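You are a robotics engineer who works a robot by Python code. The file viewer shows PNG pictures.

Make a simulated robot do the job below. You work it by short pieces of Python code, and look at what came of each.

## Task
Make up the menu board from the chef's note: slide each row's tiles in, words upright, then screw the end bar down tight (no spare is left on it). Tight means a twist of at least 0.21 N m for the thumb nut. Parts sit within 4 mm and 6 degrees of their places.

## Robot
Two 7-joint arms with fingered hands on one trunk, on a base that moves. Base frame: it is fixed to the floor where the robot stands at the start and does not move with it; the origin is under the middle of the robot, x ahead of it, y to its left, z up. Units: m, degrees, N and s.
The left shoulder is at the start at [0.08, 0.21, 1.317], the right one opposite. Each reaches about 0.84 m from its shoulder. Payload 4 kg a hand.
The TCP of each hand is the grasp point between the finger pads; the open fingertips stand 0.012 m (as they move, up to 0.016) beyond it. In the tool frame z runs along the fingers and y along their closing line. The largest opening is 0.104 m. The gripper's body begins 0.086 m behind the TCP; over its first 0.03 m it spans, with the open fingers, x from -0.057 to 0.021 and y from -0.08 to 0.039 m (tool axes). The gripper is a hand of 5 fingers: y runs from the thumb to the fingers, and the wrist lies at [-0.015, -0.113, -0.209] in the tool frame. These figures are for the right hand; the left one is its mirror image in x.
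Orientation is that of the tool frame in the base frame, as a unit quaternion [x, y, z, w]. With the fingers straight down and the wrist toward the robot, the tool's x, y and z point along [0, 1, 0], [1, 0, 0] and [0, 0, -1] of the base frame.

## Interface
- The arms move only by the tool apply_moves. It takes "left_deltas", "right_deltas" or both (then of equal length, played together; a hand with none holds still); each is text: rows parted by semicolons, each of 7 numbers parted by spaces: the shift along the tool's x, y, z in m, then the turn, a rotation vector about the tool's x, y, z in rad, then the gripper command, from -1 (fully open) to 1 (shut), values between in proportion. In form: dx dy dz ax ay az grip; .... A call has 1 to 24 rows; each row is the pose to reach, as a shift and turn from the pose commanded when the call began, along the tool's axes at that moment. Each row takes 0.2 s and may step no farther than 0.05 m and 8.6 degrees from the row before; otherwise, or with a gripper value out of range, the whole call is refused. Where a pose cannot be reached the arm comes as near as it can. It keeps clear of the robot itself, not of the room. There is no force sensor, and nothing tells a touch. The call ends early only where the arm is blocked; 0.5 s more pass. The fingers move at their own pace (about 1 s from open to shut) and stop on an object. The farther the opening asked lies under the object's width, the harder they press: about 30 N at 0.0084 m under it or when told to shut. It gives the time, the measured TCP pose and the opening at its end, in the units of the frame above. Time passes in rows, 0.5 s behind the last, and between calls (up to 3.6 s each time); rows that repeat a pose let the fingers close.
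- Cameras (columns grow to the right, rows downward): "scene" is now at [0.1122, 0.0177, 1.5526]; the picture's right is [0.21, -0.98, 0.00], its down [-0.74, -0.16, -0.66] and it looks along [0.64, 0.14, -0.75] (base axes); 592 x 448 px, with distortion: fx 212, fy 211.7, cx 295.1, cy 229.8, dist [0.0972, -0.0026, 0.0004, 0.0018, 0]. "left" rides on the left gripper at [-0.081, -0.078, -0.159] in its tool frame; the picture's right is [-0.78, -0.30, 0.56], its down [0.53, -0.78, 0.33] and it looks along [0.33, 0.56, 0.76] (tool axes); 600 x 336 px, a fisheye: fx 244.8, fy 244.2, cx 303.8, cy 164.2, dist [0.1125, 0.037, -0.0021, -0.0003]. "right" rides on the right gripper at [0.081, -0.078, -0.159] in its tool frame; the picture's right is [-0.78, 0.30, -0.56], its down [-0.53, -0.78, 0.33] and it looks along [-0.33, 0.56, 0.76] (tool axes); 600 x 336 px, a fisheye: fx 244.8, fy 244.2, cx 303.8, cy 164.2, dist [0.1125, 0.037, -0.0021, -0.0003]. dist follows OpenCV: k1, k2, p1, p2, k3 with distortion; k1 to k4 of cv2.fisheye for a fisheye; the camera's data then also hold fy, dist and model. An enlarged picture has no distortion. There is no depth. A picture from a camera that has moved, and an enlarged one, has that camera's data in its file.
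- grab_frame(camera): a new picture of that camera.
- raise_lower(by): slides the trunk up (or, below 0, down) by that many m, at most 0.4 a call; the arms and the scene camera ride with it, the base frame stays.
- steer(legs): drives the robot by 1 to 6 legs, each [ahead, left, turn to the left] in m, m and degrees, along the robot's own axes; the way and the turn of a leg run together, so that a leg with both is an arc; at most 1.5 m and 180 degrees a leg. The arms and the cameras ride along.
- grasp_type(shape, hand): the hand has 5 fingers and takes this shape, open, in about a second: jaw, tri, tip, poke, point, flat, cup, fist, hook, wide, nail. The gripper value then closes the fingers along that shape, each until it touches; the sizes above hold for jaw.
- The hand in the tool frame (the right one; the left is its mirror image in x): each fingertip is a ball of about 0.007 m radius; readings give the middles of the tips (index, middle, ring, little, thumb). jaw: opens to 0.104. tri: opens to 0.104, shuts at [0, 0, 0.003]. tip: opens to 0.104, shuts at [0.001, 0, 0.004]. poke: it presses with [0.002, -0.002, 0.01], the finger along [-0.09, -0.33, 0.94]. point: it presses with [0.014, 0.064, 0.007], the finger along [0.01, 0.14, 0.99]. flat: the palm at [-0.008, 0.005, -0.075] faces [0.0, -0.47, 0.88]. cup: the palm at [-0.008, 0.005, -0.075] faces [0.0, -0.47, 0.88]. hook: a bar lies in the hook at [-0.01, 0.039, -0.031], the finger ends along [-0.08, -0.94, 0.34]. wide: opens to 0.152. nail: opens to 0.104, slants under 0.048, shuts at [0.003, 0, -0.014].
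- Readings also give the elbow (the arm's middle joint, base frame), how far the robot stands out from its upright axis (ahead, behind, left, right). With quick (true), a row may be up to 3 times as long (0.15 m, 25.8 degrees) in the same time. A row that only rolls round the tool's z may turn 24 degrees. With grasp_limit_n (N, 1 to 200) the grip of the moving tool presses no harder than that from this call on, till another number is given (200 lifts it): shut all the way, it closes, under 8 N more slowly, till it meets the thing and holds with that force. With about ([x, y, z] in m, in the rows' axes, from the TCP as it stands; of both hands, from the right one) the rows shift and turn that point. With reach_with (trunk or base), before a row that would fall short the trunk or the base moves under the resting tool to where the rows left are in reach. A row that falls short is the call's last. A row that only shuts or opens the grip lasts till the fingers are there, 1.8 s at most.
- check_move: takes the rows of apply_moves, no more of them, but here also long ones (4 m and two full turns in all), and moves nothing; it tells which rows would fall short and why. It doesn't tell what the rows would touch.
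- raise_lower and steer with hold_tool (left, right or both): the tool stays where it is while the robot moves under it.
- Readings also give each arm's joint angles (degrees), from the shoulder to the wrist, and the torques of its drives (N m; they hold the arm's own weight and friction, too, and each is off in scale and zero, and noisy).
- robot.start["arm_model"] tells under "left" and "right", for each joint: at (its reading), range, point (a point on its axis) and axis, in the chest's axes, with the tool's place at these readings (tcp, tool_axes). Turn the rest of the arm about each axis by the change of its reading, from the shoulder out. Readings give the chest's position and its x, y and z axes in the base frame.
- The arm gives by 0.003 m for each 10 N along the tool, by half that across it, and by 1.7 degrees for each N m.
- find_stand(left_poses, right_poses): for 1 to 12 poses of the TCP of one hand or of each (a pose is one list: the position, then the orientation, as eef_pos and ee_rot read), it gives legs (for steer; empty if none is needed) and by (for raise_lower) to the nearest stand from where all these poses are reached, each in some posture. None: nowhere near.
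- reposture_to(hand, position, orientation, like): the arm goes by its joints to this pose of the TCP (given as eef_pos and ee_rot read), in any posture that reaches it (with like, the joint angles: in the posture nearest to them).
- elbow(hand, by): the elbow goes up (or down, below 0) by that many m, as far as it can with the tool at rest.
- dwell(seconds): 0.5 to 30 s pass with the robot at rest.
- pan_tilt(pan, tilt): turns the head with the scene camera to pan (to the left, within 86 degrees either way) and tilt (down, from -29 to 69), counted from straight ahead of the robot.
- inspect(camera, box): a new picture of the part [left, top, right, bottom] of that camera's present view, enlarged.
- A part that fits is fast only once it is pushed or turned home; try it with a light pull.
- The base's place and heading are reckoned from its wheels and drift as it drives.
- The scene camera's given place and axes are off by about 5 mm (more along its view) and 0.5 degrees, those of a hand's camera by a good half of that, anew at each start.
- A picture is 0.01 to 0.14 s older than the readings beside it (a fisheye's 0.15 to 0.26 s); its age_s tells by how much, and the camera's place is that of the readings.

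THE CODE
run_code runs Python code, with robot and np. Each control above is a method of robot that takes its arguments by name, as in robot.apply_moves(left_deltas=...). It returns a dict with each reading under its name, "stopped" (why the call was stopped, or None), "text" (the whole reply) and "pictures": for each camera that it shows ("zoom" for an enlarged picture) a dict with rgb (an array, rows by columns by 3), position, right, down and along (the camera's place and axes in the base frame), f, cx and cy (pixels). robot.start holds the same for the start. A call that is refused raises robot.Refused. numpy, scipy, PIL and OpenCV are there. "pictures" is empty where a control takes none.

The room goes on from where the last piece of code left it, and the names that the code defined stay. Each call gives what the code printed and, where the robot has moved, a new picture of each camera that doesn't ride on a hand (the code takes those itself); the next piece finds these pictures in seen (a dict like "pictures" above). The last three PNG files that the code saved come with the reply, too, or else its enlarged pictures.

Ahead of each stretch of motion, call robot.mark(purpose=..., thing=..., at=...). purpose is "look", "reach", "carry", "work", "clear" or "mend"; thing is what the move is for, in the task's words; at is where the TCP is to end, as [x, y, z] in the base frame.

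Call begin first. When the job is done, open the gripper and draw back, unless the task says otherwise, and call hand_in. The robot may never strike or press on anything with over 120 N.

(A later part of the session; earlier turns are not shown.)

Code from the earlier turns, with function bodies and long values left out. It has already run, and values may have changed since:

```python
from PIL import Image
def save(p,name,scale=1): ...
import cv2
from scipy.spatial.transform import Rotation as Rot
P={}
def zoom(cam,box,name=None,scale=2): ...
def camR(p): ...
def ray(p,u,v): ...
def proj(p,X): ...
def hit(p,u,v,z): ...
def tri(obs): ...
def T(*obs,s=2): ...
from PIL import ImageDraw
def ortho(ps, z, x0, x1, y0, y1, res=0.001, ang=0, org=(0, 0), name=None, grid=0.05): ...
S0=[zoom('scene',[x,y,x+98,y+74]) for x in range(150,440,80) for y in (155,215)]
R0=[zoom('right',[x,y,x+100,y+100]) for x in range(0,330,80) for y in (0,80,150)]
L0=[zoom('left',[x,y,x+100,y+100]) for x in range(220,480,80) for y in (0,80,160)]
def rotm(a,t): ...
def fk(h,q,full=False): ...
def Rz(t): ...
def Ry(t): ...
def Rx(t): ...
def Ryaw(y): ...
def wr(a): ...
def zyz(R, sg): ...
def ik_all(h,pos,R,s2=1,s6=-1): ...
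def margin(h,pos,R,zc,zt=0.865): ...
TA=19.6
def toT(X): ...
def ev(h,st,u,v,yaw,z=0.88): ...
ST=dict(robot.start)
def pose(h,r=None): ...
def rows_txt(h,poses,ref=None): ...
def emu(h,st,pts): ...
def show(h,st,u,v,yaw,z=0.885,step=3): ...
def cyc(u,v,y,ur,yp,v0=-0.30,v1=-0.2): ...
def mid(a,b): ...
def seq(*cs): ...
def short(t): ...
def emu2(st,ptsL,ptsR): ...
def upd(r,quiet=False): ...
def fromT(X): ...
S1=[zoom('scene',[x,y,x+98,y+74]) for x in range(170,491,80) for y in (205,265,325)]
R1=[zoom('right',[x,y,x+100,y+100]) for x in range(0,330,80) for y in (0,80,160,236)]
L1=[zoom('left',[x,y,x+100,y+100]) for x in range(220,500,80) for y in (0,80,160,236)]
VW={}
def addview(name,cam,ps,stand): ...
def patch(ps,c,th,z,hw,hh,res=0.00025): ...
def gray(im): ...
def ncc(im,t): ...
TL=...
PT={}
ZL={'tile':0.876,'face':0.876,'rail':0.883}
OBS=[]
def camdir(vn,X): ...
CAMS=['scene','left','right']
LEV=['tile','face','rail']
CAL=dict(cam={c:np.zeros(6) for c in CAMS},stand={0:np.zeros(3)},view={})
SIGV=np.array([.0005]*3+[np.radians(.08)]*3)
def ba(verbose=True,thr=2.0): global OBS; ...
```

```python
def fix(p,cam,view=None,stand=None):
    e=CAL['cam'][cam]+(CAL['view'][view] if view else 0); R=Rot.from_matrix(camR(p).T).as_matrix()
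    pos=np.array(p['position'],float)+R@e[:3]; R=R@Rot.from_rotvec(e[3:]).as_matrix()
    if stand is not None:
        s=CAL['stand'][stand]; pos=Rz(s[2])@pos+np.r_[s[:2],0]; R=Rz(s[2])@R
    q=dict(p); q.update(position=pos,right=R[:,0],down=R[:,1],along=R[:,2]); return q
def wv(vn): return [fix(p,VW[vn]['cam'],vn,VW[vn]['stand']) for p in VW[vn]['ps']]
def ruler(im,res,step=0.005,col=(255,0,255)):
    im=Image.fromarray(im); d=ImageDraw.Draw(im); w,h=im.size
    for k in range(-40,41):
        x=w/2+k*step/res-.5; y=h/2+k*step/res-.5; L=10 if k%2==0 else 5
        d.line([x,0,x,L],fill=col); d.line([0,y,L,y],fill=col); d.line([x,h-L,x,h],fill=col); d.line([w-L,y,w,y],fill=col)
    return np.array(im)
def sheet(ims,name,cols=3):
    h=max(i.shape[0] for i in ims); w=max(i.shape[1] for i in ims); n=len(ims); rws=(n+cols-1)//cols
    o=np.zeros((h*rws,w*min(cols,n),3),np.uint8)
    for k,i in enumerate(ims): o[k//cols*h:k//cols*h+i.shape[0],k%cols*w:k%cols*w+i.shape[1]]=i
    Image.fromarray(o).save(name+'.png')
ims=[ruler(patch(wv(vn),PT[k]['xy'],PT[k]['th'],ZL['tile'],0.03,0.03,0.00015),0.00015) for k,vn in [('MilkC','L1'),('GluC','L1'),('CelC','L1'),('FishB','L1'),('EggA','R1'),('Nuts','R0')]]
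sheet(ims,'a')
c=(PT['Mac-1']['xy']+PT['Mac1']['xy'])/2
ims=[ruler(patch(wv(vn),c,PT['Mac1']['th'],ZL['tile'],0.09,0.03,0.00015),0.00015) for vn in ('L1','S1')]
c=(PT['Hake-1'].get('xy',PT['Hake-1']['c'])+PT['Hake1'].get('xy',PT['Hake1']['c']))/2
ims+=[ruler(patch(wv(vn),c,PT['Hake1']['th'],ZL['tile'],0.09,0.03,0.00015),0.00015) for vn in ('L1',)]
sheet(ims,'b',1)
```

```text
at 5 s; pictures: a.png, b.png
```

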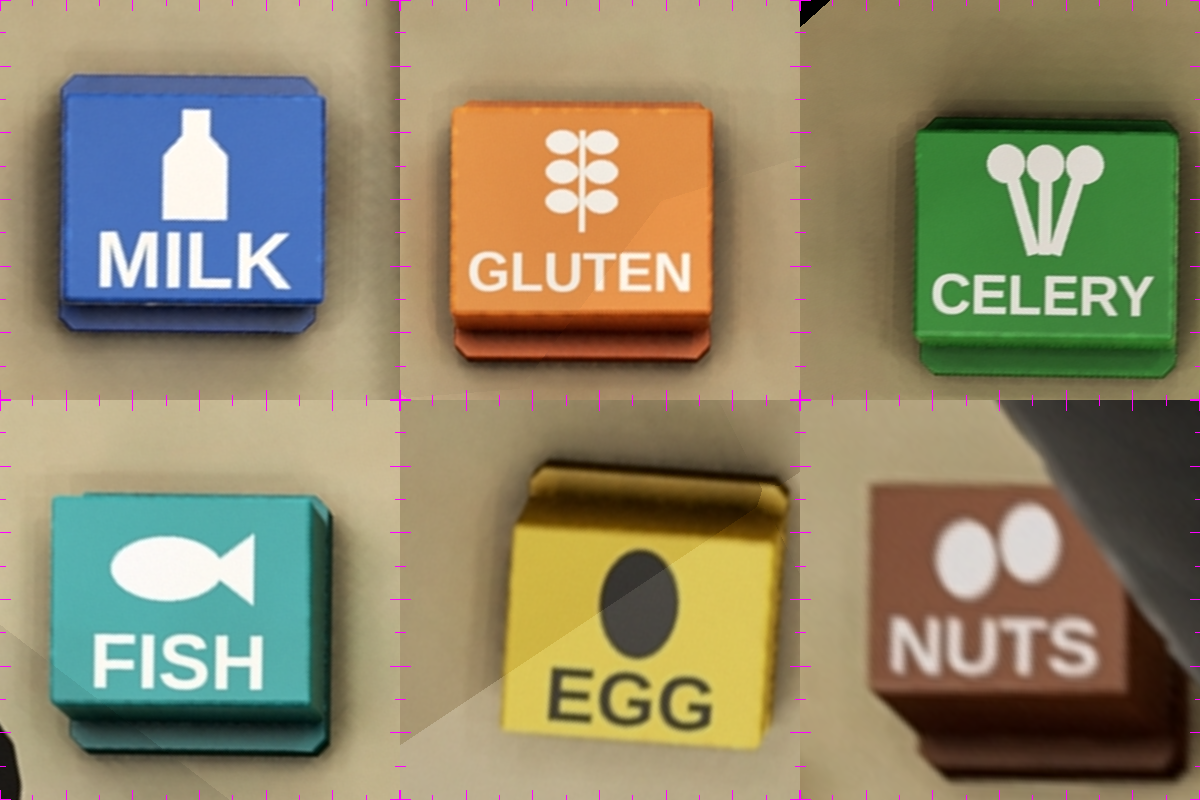

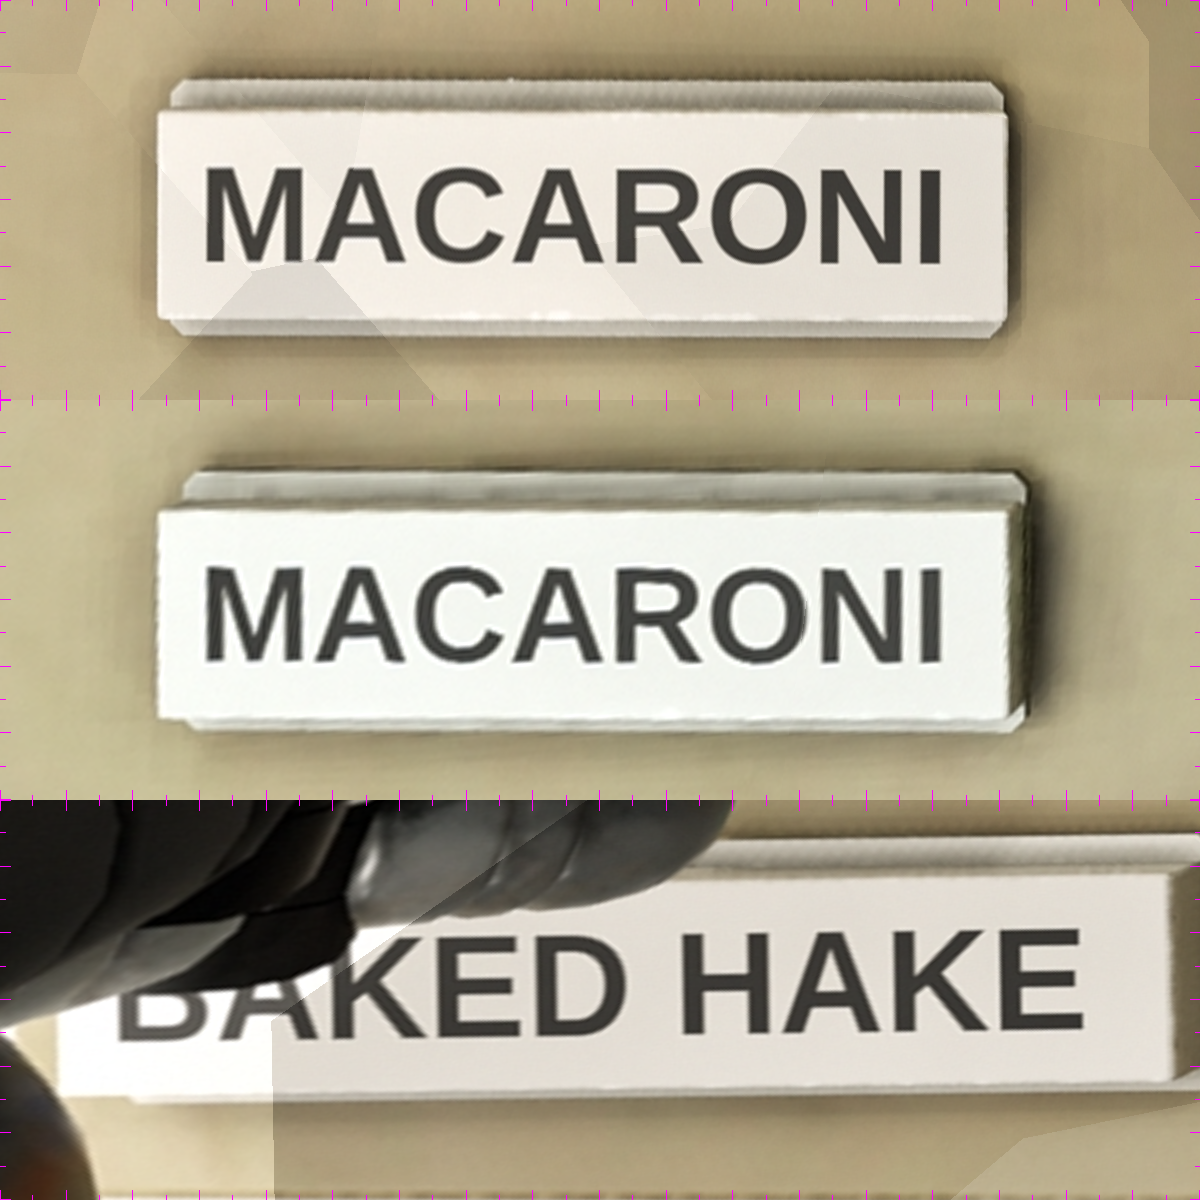

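```python
def gcmd(op): return float(np.clip(1-2*op/0.104,-1,1))
GR={'left':-1.0,'right':-1.0}; YAW={'left':0.0,'right':0.0}
def yaw_of(R): return np.degrees(np.arctan2(R[1,1]-R[0,0],R[0,1]+R[1,0]))
def cur(h):
    p,R=pose(h); y=yaw_of(R); y=YAW[h]+wr(y-YAW[h]); YAW[h]=y; return p,y
def Rtool(y,tx=0,ty=0): return Ryaw(y)@Rx(np.radians(tx))@Ry(np.radians(ty))
def state(h):
    p,y=cur(h); E=Ryaw(y).T@pose(h)[1]; rv=np.degrees(Rot.from_matrix(E).as_rotvec()); return np.r_[p,y,rv[0],rv[1],GR[h]]
def W_(p,y,g=None,r=0.03,v=0.042,tx=0,ty=0): return dict(p=np.array(p,float),y=y,g=g,r=r,v=v,tx=tx,ty=ty)
WY=8.0
def plan(h,wps,n=None,acc=0.016,wy=None):
    wy=wy or WY
    s0=state(h); Q=[s0]; 
    for w in wps: Q.append(np.r_[w['p'],w['y'],w['tx'],w['ty'],Q[-1][6] if w['g'] is None else w['g']])
    Q=np.array(Q); sc=np.array([1,1,1,0.042/wy,0.042/7.5,0.042/7.5,0])
    def ln(d): d=d*sc; return np.maximum(np.linalg.norm(d[...,:3],axis=-1),np.linalg.norm(d[...,3:6],axis=-1))
    Ls=np.maximum(ln(np.diff(Q,axis=0)),1e-6); pts=[Q[0]]; vl=[wps[0]['v']]; t=np.linspace(0,1,41)[1:,None]
    for i in range(1,len(Q)):
        if i<len(Q)-1:
            ra=min(wps[i-1]['r'],Ls[i-1]*(0.5 if i>1 else 0.8)); rb=min(wps[i-1]['r'],Ls[i]*(0.5 if i<len(Q)-2 else 0.8))
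            a=Q[i]+(Q[i-1]-Q[i])*ra/Ls[i-1]; b=Q[i]+(Q[i+1]-Q[i])*rb/Ls[i]
            pts+=list(pts[-1]+(a-pts[-1])*t); vl+=[wps[i-1]['v']]*40
            pts+=list((1-t)**2*a+2*t*(1-t)*Q[i]+t**2*b)
            d1=(Q[i]-Q[i-1])*sc/Ls[i-1]; d2=(Q[i+1]-Q[i])*sc/Ls[i]; bend=np.linalg.norm(d1[:3]-d2[:3])
            vc=max(0.004,np.sqrt(acc*1.2*(ra+rb)/max(bend,1e-3)))
            vl+=[min(vc,wps[i-1]['v'])]*20+[min(vc,wps[i]['v'])]*20
        else: pts+=list(pts[-1]+(Q[i]-pts[-1])*t); vl+=[wps[i-1]['v']]*40
    pts=np.array(pts); ds=ln(np.diff(pts,axis=0))+1e-9; v=np.array(vl); v[0]=v[-1]=0.002
    for i in range(1,len(v)): v[i]=min(v[i],np.sqrt(v[i-1]**2+2*acc*ds[i-1]))
    for i in range(len(v)-2,-1,-1): v[i]=min(v[i],np.sqrt(v[i+1]**2+2*acc*ds[i]))
    T_=np.r_[0,np.cumsum(2*ds/(v[1:]+v[:-1]))]; N=max(n or 0,int(np.ceil(T_[-1]-0.05)),1)
    ts=np.linspace(0,T_[-1],N+1)[1:]
    return np.stack([np.interp(ts,T_,pts[:,j]) for j in range(7)],1)
def toposes(S): return [(s[:3],Rtool(s[3],s[4],s[5]),float(np.clip(s[6],-1,1))) for s in S]
def chk(**pl):
    kw={}
    for h,S in pl.items():
        idx=np.unique(np.linspace(0,len(S)-1,min(24,len(S))).round().astype(int)); kw[h+'_deltas']=rows_txt(h,toposes(S[idx]))
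    r=robot.check_move(**kw); t=' | '.join(l[:330] for l in r['text'].split('\n') if 'fingertips' not in l); return t
def run(limit=None,**pl):
    n=len(next(iter(pl.values()))); parts=int(np.ceil(n/24)); cuts=np.linspace(0,n,parts+1).round().astype(int)
    ref={h:pose(h) for h in pl}
    for a,b in zip(cuts[:-1],cuts[1:]):
        kw={h+'_deltas':rows_txt(h,toposes(S[a:b]),ref[h]) for h,S in pl.items()}
        if limit: kw['grasp_limit_n']=limit
        r=upd(robot.apply_moves(**kw))
        for h,S in pl.items(): GR[h]=float(S[b-1][6]); YAW[h]=S[b-1][3]; ref[h]=toposes(S[b-1:b])[0][:2]
        bad=r.get('stopped') or any('short' in k for k in r)
        if bad: print(r['text']); break
    for h,S in pl.items():
        s=state(h); print(h,'t=%.1f'%ST['time'],'rows',n,'err mm',((s[:3]-S[-1][:3])*1e3).round(1),'deg',(s[3:6]-S[-1][3:6]).round(2),'open',ST[h+'_opening'],'q',ST[h+'_joint angles'],'chest z',ST['chest position'][2])
    return r
def mark(purpose,thing,at): robot.mark(purpose=purpose,thing=thing,at=[round(float(x),4) for x in at])
def robo(x,y,z):
    rx,ry,hd=ST['robot x, y, heading']; return np.array([rx,ry,0])+Rz(np.radians(hd))@np.array([x,y,z])
hk=(PT['Hake-1'].get('xy',PT['Hake-1']['c'])+PT['Hake1'].get('xy',PT['Hake1']['c']))/2; print(toT(np.r_[hk,0]))
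tg=fromT([0.985,0.322,0.935])
SL=plan('left',[W_(tg,-89+TA,gcmd(0.046))])
SR=plan('right',[W_(robo(0.40,-0.30,1.12),-6,r=0.08),W_(robo(0.27,-0.37,1.02),-12,gcmd(0.046))])
n=max(len(SL),len(SR));print(len(SL),len(SR))
SL=plan('left',[W_(tg,-89+TA,gcmd(0.046))],n);SR=plan('right',[W_(robo(0.40,-0.30,1.12),-6,gcmd(0.07),r=0.08),W_(robo(0.27,-0.37,1.02),-12,gcmd(0.046))],n)
print(SL,SR,chk(left=SL,right=SR))
```

```text
[1.0212 0.3257 0.    ]
12 12
[[  0.6354   0.5086   1.0802  -1.6839   0.0791  -0.0791  -0.9729]
 [  0.6469   0.5164   1.0711  -5.9064   0.0741  -0.0741  -0.9051]
 [  0.6651   0.5288   1.0568 -12.5868   0.0663  -0.0663  -0.7977]
 [  0.6852   0.5424   1.041  -19.9579   0.0577  -0.0577  -0.6792]
 [  0.7053   0.556    1.0252 -27.3289   0.0491  -0.0491  -0.5608]
 [  0.7254   0.5696   1.0094 -34.7      0.0405  -0.0405  -0.4423]
 [  0.7454   0.5833   0.9936 -42.0711   0.0319  -0.0319  -0.3238]
 [  0.7655   0.5969   0.9778 -49.4421   0.0233  -0.0233  -0.2054]
 [  0.7856   0.6105   0.962  -56.8132   0.0147  -0.0147  -0.0869]
 [  0.8038   0.6228   0.9477 -63.4936   0.0069  -0.0069   0.0205]
 [  0.8153   0.6307   0.9386 -67.7161   0.002   -0.002    0.0883]
 [  0.8199   0.6338   0.935  -69.4      0.       0.       0.1154]] [[  0.8068   0.0742   1.1623  -0.4196   0.0774  -0.0776  -0.9712]
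 [  0.7898   0.0557   1.1573  -1.0823   0.0682  -0.0684  -0.8969]
 [  0.7636   0.0272   1.1495  -2.1068   0.054   -0.0541  -0.7822]
 [  0.7359  -0.0029   1.1413  -3.1866   0.039   -0.0391  -0.6613]
 [  0.7082  -0.0329   1.1329  -4.2723   0.0242  -0.0243  -0.5403]
 [  0.6793  -0.0606   1.1212  -5.4456   0.0122  -0.0122  -0.4197]
 [  0.6493  -0.0847   1.1052  -6.7207   0.0042  -0.0042  -0.3014]
 [  0.6189  -0.1049   1.0852  -8.074    0.0004  -0.0004  -0.1876]
 [  0.5884  -0.1215   1.0621  -9.4729   0.       0.      -0.079 ]
 [  0.5594  -0.1369   1.0399 -10.8044   0.       0.       0.0234]
 [  0.5407  -0.1469   1.0255 -11.6677   0.       0.       0.0898]
 [  0.5335  -0.1507   1.02   -12.       0.       0.       0.1154]] every row is in reach
at 5 s; pictures: scene
```

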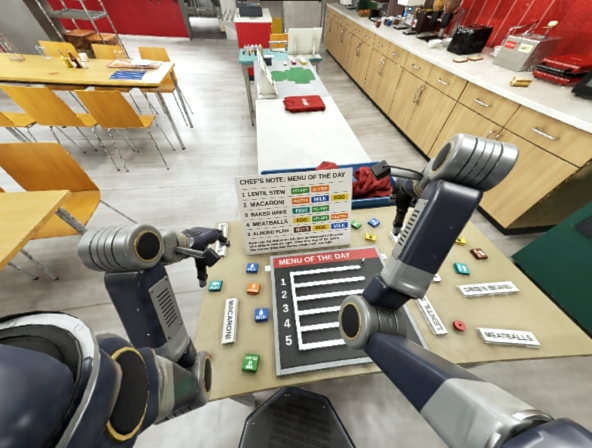

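```python
mark('reach','BAKED HAKE tile',tg)
run(left=SL,right=SR)
print(ST['left_fingertips'],ST['right_fingertips'],ST['right_elbow'],ST['left_elbow'])
def shots(cam,xs,ys,w=100): return [zoom(cam,[x,y,x+w,y+w]) for x in xs for y in ys]
pl=robot.grab_frame(camera='left')['pictures']['left'];save(pl,'left.png',2)
pr=robot.grab_frame(camera='right')['pictures']['right'];save(pr,'right.png',2)
```

```text
left t=8.2 rows 12 err mm [-0.4 -0.8  0.7] deg [ 0.13 -0.04  0.23] open 0.0447 q [38.4, 58.6, -12.3, 28.6, 46.8, -94.2, -101.5] chest z 1.3182
right t=8.2 rows 12 err mm [-2.5 -0.2  1.5] deg [-0.02 -0.06  0.25] open 0.0458 q [-23.7, 35.5, 105.9, 135.8, 2.2, -115.1, -75.5] chest z 1.3182
[[-0.0082, 0.0303, 0.0047], [0.0088, 0.0304, 0.0038], [0.0251, -0.0072, -0.0556], [0.0377, -0.0072, -0.0621], [-0.0001, -0.0304, 0.0033]] [[0.0008, 0.0297, 0.0044], [-0.0093, -0.004, -0.0463], [-0.0249, -0.0075, -0.0548], [-0.0368, -0.0078, -0.0609], [0.0001, -0.0302, 0.0033]] [0.5007, 0.0973, 1.0778] [0.5371, 0.5859, 1.1425]
at 8 s; pictures: scene, left.png, right.png
```

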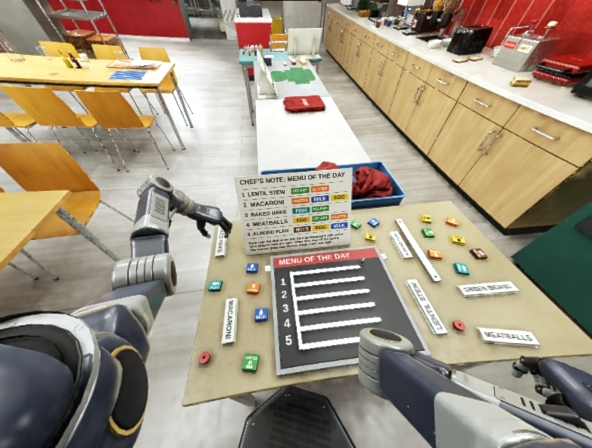

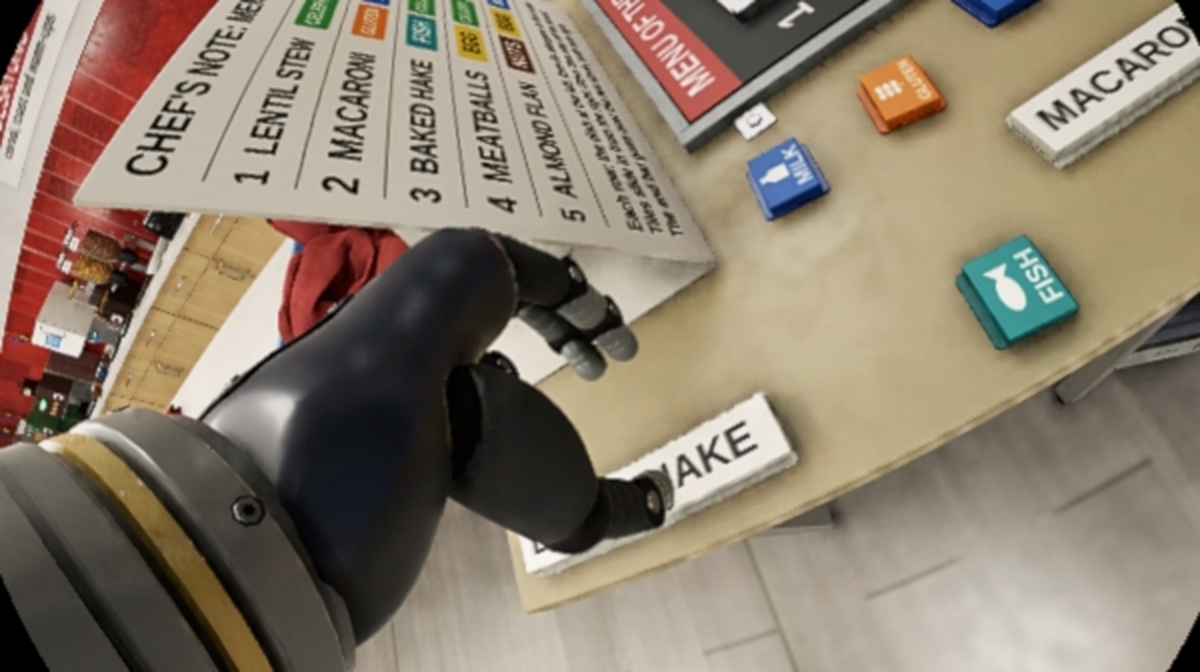

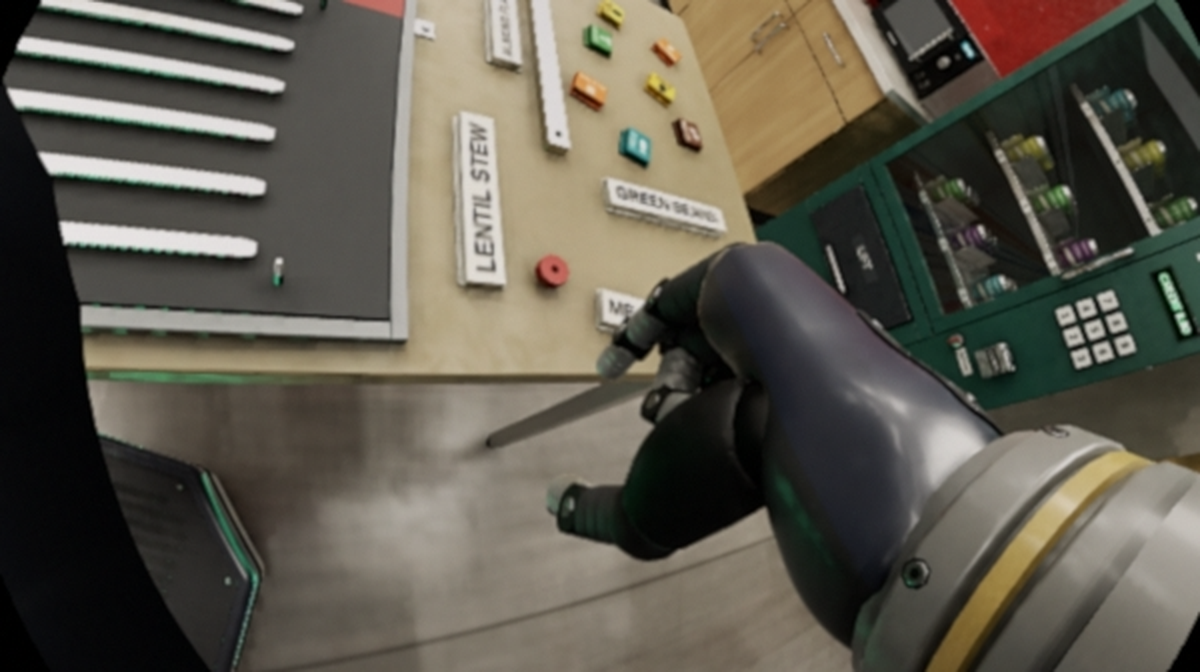

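```python
def ncc(im,t):
    g=gray(im); gt=gray(t); m=cv2.matchTemplate(g,gt,cv2.TM_CCOEFF_NORMED); m[~np.isfinite(m)]=0
    blk=cv2.matchTemplate((im.max(2)==0).astype(np.float32),np.ones(gt.shape,np.float32),cv2.TM_CCORR)/gt.size; m[blk>0.003]=0
    i,j=np.unravel_index(m.argmax(),m.shape)
    if i in(0,m.shape[0]-1) or j in (0,m.shape[1]-1) or m[i-1:i+2,j-1:j+2].min()<=0: return 0,0,0
    di=0.5*(m[i-1,j]-m[i+1,j])/(m[i-1,j]-2*m[i,j]+m[i+1,j]); dj=0.5*(m[i,j-1]-m[i,j+1])/(m[i,j-1]-2*m[i,j]+m[i,j+1])
    return float(m[i,j]),float(i+di-(m.shape[0]-1)/2),float(j+dj-(m.shape[1]-1)/2)
GONE=set()
def match(vn,M=0.008,thr=0.93,verbose=False):
    global OBS
    OBS=[o for o in OBS if o[1]!=vn]; v=VW[vn]; CAL['view'].setdefault(vn,np.zeros(6)); CAL['stand'].setdefault(v['stand'],np.zeros(3))
    ps=wv(vn); R=camR(ps[0]); n=0
    for k,q in PT.items():
        if 'tpl' not in q or k.rstrip('-1') in GONE or k in GONE: continue
        c=q.get('xy',q['c']); z=ZL[q['lev']]
        if not any(((np.r_[c,z]-p['position'])@p['along']>0.02) and (proj(p,np.r_[c,z])>0).all() and (proj(p,np.r_[c,z])[0]<p['rgb'].shape[1::-1]).all() for p in ps): continue
        s,di,dj=ncc(patch(ps,c,q['th'],z,q['hw']+M,q['hh']+M),q['tpl'])
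        if s>thr:
            X=np.r_[c,z]+Rz(np.radians(q['th']))@np.array([-di*0.00025,-dj*0.00025,0]); d=R@(X-ps[0]['position']); OBS.append((k,vn,d/np.linalg.norm(d))); n+=1
            if verbose: print(k,round(s,2),round(-di/4,1),round(-dj/4,1),end='; ')
    print(vn,n,'matches')
S2=[zoom('scene',[x,y,x+98,y+74]) for x in range(170,491,80) for y in (205,265,325)]
L2=shots('left',range(250,501,62),(0,70,140,210)); R2=shots('right',range(0,301,75),(0,70))
addview('S2','scene',S2,1);addview('L2','left',L2,1);addview('R2','right',R2,1)
# fresh templates from the now unobstructed scene view, with true angles found later
for k in ('EggB','EggC','CelB','GluA','GluB','CelA','Hake-1','Hake1'): print(k,PT[k].get('ref'),'xy' in PT[k],[o[1] for o in OBS if o[0]==k])
for k in ('EggB','EggC','Hake-1'):
    PT[k].pop('tpl',None); OBS=[o for o in OBS if o[0]!=k]
for vn in ('S2','L2','R2'): match(vn,verbose=True)
ba()
```

```text
EggB S1 True ['R1']
EggC R1 True ['R1']
CelB R0 True ['S0', 'R0']
GluA R0 True ['S0', 'R0']
GluB R0 True ['S0', 'R0']
CelA R0 True ['S0', 'R0', 'S1', 'R1']
Hake-1 L1 True ['S0', 'L1']
Hake1 R0 True ['S0', 'R0']
MilkB 1.0 0.3 -0.3; GluC 0.99 0.2 -0.3; MilkC 1.0 0.2 -0.3; FishB 0.99 0.1 -0.4; CelC 0.95 -0.2 0.3; Mac-1 0.99 0.4 0.2; Mac1 0.99 0.4 0.2; CelA 0.97 -0.3 0.1; MilkA 1.0 -0.1 -0.2; EggA 0.96 -0.2 0.2; FishA 0.99 0.3 0.2; Nuts 1.0 0.2 0.1; Beans-1 1.0 0.1 -0.2; Beans1 0.99 0.1 -0.2; Meat-1 0.99 0.1 -0.1; Meat1 0.99 0.1 -0.1; Lentil-1 0.98 -0.2 0.1; Lentil1 0.99 -0.2 -0.1; Flan-1 0.98 -0.3 -0.1; Flan1 0.99 -0.3 -0.2; CelB 0.99 0.2 0.0; GluA 0.98 -0.0 -0.2; GluB 0.98 -0.2 0.2; d0 1.0 0.0 -0.3; d1 1.0 0.1 -0.2; d2 1.0 0.2 -0.3; d3 1.0 0.2 -0.3; d4 1.0 0.1 -0.3; t0 1.0 0.2 -0.3; t1 1.0 0.1 -0.3; t2 1.0 0.2 -0.3; t3 1.0 0.1 -0.3; t4 1.0 0.2 -0.2; e1 1.0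 0.0 -0.2; e2 0.99 0.1 -0.2; e3 1.0 0.3 -0.1; e4 0.99 0.2 -0.2; S2 37 matches
j1 0.96 4.2 6.6; j2 0.96 4.8 6.6; j3 0.95 5.3 6.6; j4 0.96 5.8 6.5; L2 4 matches
FishA 0.99 2.7 -3.8; Nuts 0.99 1.6 -4.1; Beans-1 0.99 -4.4 -1.7; Beans1 0.99 -4.6 -1.5; Lentil-1 0.99 -1.4 5.0; Lentil1 0.99 -1.4 4.9; Flan-1 0.97 -1.2 4.7; Flan1 0.99 -1.2 4.8; CelB 0.99 2.1 -4.1; GluA 0.99 -1.7 -3.8; GluB 0.99 3.8 2.7; t1 0.99 -5.9 -1.4; t2 0.98 -5.7 -1.3; t3 0.98 -5.5 -1.2; t4 0.98 -5.3 -1.1; e0 0.99 -5.5 -1.4; e1 0.99 -5.4 -1.4; R2 17 matches
rms mm 0.306 234
scene [-2.8 -1.7  2.4] [-0.04  0.07  0.01] sd [1.2 1.6 1.9] [0.06 0.09 0.09]
left [1.3 1.3 0.7] [-0.07 -0.2  -0.  ] sd [1.4 1.1 1.7] [0.08 0.07 0.09]
right [3.6 0.9 0.3] [-0.09 -0.03  0.35] sd [1.4 1.4 1.7] [0.07 0.06 0.09]
stand {0: array([-0., -0., -0.]), 1: array([2.7, 1.6, 0.4])}
{'tile': 0.8649, 'face': 0.8669, 'rail': 0.8739} [0.0021 0.0021 0.0021]
L1 [ 0.5 -0.3  0.4] [ 0.    0.04 -0.03]
L2 [ 0.1 -0.1 -0.1] [0.03 0.02 0.01]
R0 [ 1.  -0.5 -0.8] [0.03 0.05 0.07]
R1 [-0.2  0.7  0. ] [ 0.02 -0.03 -0.08]
R2 [-0.7 -0.2  0.8] [-0.06 -0.03  0.04]
S0 [0.3 0.1 0.1] [0.02 0.   0.01]
S1 [-0.3 -0.2  0.1] [-0.01  0.   -0.01]
S2 [-0.1  0.  -0.2] [-0.01 -0.   -0.  ]
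at 8 s; pictures: 214_zoom.png, 215_zoom.png, 216_zoom.png
```

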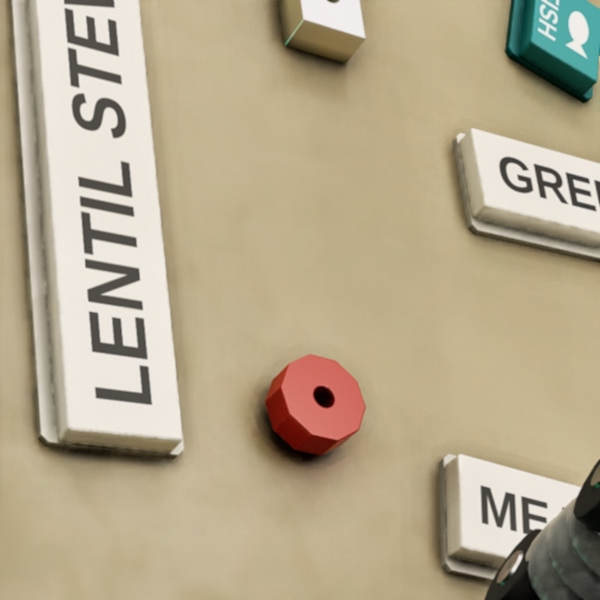

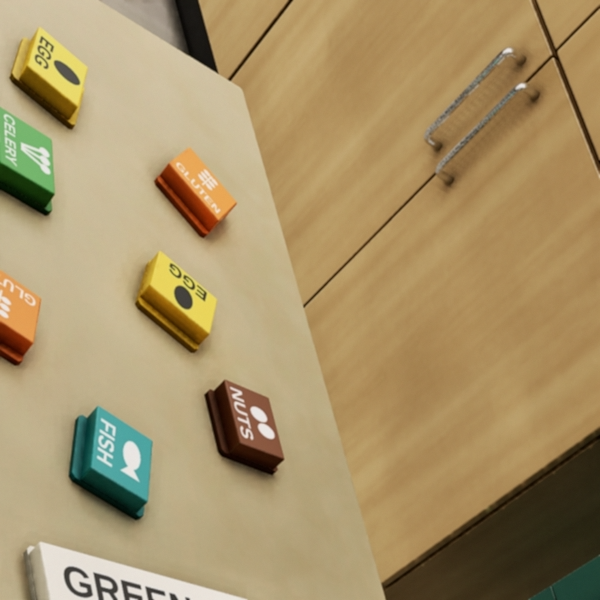

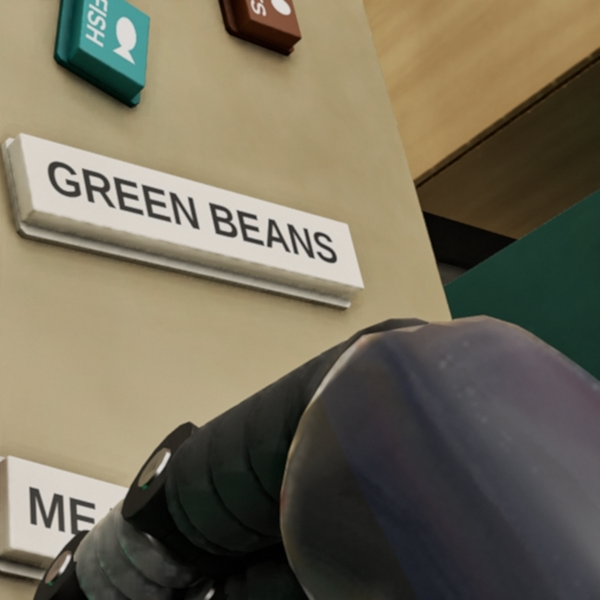

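```python
def retpl(k,vn):
    q=PT[k]; q['tpl']=patch(wv(vn),q.get('xy',q['c']),q['th'],ZL[q['lev']],q['hw'],q['hh']); q['ref']=vn
for k in ('EggB','EggC'): PT[k]['xy']=fromT(np.r_[TL[k][:2],0]+[0.014,-0.011,0])[:2]; retpl(k,'S2')
for k in PT:
    if k.startswith(('j','Hake')): continue
    if k in ('e5','e0'): retpl(k,'R1')
    else: retpl(k,'S2')
for k in [k for k in PT if k.startswith('j')]: PT.pop(k)
OBS=[o for o in OBS if o[0] in PT]
for it in range(2):
    for vn in VW: match(vn)
    ba(verbose=it==1)
ims=[patch(wv('S2'),PT[k]['xy'],PT[k]['th'],ZL['tile'],0.03,0.03,0.0002) for k in PT if PT[k]['lev']=='tile' and k in TL]
sheet([ruler(i,0.0002) for i in ims],'a',5)
p=zoom('left',[265,140,365,290]);pf=fix(p,'left');pos,R=pose('left')
im=Image.fromarray(p['rgb']).resize((1200,1200),Image.LANCZOS);d=ImageDraw.Draw(im)
for t in ST['left_fingertips']:
    X=pos+R@np.array(t)
    for pp,col in ((p,'yellow'),(pf,'red')):
        uv=(proj(pp,X)[0]+.5)*2; rr=2*0.007*p['f']/((X-pp['position'])@pp['along']); d.ellipse([uv[0]-rr,uv[1]-rr,uv[0]+rr,uv[1]+rr],outline=col)
im.save('b.png')
```

```text
S0 33 matches
R0 30 matches
L0 18 matches
S1 29 matches
R1 23 matches
L1 18 matches
S2 39 matches
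L2 17 matches
R2 20 matches
S0 33 matches
R0 30 matches
L0 18 matches
S1 29 matches
R1 23 matches
L1 18 matches
S2 39 matches
L2 17 matches
R2 20 matches
rms mm 0.064 227
scene [-5.3 -4.3  4.4] [-0.03 -0.05 -0.11] sd [1.1 1.5 1.8] [0.06 0.08 0.09]
left [-2.1  1.1  3.6] [-0.18 -0.29 -0.09] sd [1.3 1.  1.6] [0.08 0.06 0.09]
right [ 1.4 -3.6  1.1] [ 0.02 -0.08  0.25] sd [1.4 1.1 1.6] [0.07 0.06 0.09]
stand {0: array([-0., -0., -0.]), 1: array([2.5, 2.7, 0.2])}
{'tile': 0.864, 'face': 0.866, 'rail': 0.8729} [0.0021 0.0021 0.0021]
L1 [ 0.3 -0.1  0.3] [-0.01  0.05 -0.04]
L2 [ 0.  -0.3  0.1] [0.04 0.   0.04]
R0 [ 1.  -0.5 -0.7] [0.04 0.06 0.08]
R1 [-0.2  0.3 -0.1] [ 0.02 -0.03 -0.08]
R2 [-0.8  0.1  0.8] [-0.06 -0.03  0.02]
S0 [0.1 0.  0.1] [0.01 0.02 0.01]
S1 [-0.2 -0.2  0.1] [-0.01 -0.01 -0.01]
S2 [-0.   0.1 -0.2] [-0.   -0.01 -0.01]
at 8 s; pictures: a.png, b.png
```

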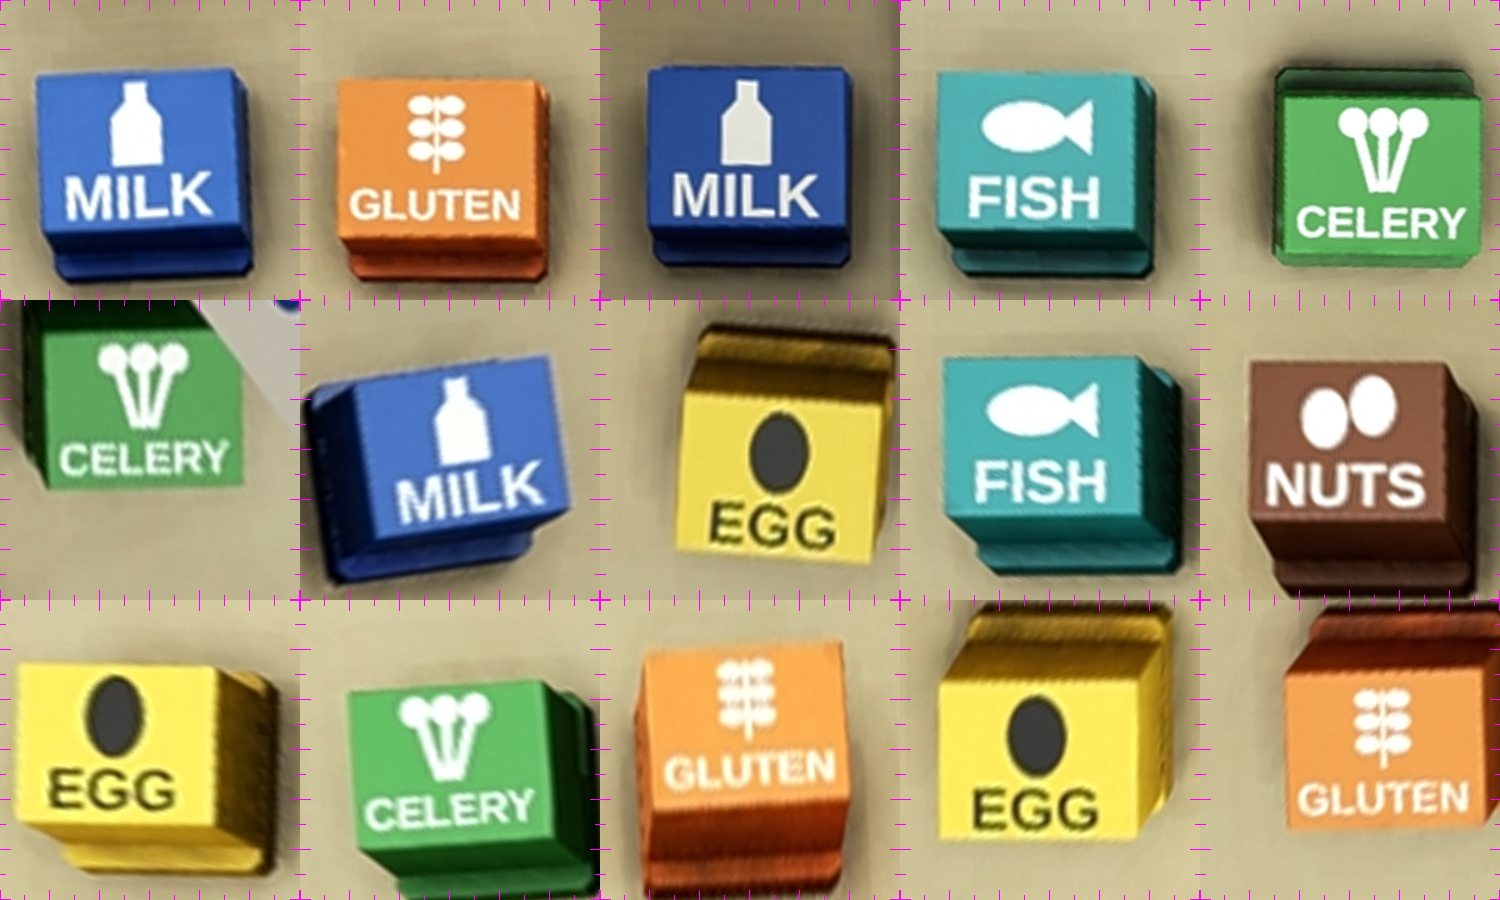

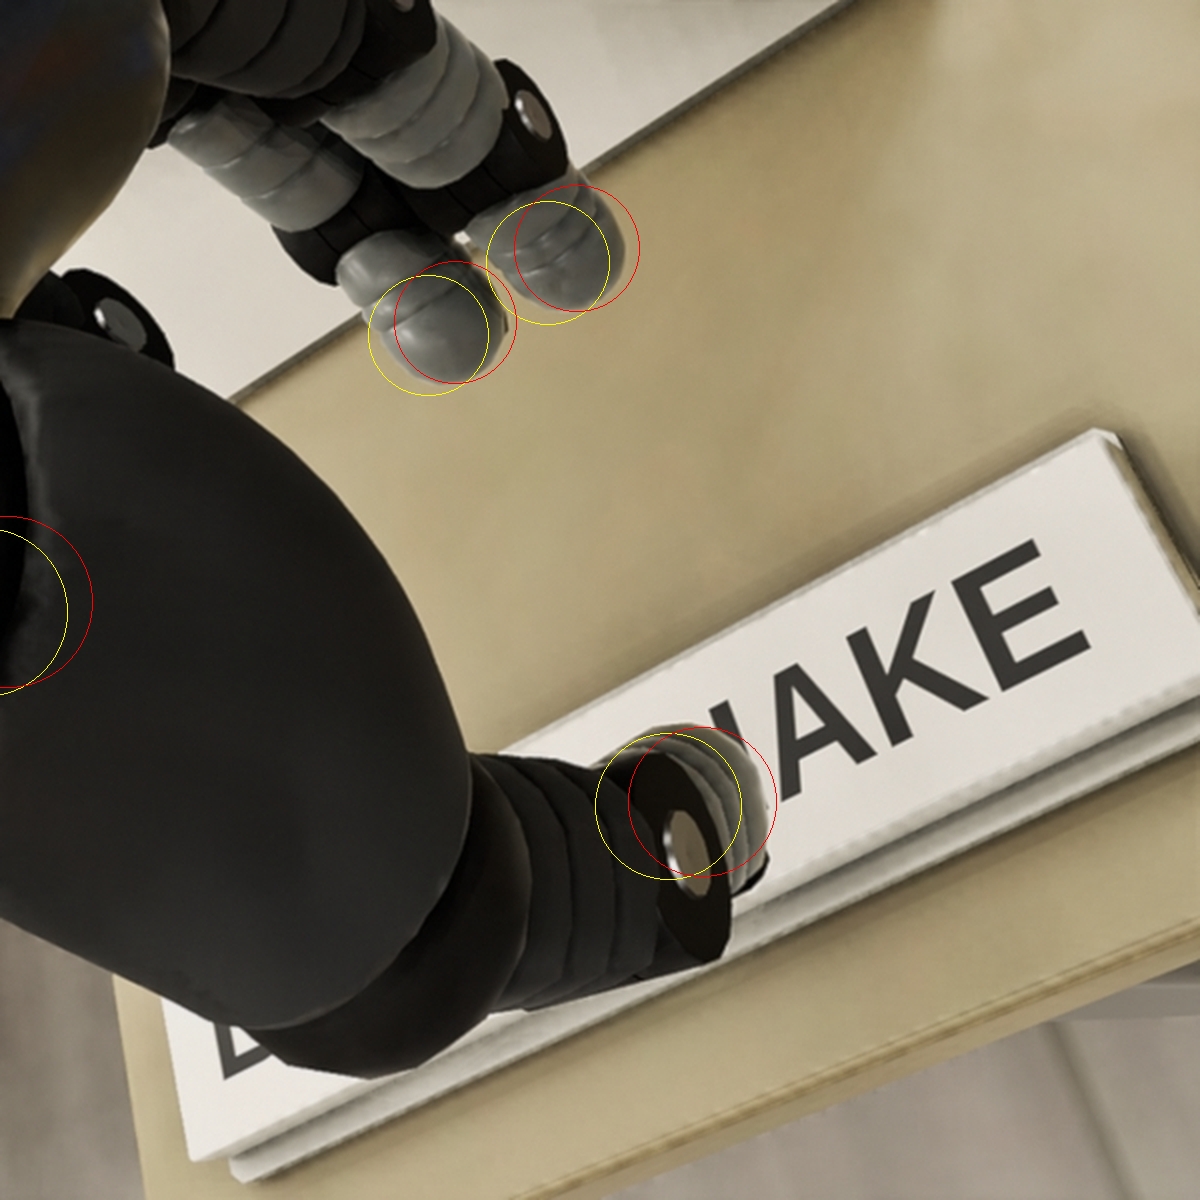

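```python
E=np.array([PT['e%d'%i]['xy'] for i in range(6)]);print(np.array([toT(np.r_[e,0]) for e in E]))
print(np.array([toT(np.r_[PT['d%d'%i]['xy'],0]) for i in range(5)]))
def wire(p,c,th,L,ztop,H=0.014,fl=0.003,Wd=0.032,Wf=0.040,ch=0.002,scale=2,im=None):
    im=im or Image.fromarray(p['rgb']).resize((p['rgb'].shape[1]*scale,p['rgb'].shape[0]*scale),Image.LANCZOS); d=ImageDraw.Draw(im)
    def poly(pts,z,col):
        X=[np.r_[c[:2],z]+Rz(np.radians(th))@np.array([a,b,0]) for a,b in pts]; uv=(proj(p,X)+.5)*scale-.5
        d.line([tuple(u) for u in list(uv)+[uv[0]]],fill=col)
    poly([(Wd/2,L/2),(Wd/2,-L/2),(-Wd/2,-L/2),(-Wd/2,L/2)],ztop,'red')
    o=[(Wf/2,L/2-ch),(Wf/2,-L/2+ch),(Wf/2-ch,-L/2),(-Wf/2+ch,-L/2),(-Wf/2,-L/2+ch),(-Wf/2,L/2-ch),(-Wf/2+ch,L/2),(Wf/2-ch,L/2)]
    poly(o,ztop-H,'yellow'); poly(o,ztop-H+fl,'magenta'); return im
p=zoom('left',[420,10,490,80]); pw=fix(p,'left','L2',1)
c=PT['GluC']['xy']+(Rz(np.radians(PT['GluC']['th']))@np.array([-0.0018,0.0027,0]))[:2]
wire(pw,c,PT['GluC']['th']-0.3,0.0396,ZL['tile'],Wd=0.0316).save('a.png')
p=zoom('left',[272,150,332,210]);save(p,'b.png',2);P['ft1']=p
p=zoom('right',[270,150,350,280]);save(p,'c.png',2);P['ft2']=p
```

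```text
[[ 0.8267 -0.183   0.    ]
 [ 0.7811 -0.1834  0.    ]
 [ 0.7273 -0.1857  0.    ]
 [ 0.6809 -0.1857  0.    ]
 [ 0.6346 -0.1856  0.    ]
 [ 0.5884 -0.1855  0.    ]]
[[0.8018 0.0987 0.    ]
 [0.7561 0.0986 0.    ]
 [0.7104 0.0986 0.    ]
 [0.6647 0.0985 0.    ]
 [0.6192 0.0984 0.    ]]
at 8 s; pictures: a.png, b.png, c.png
```

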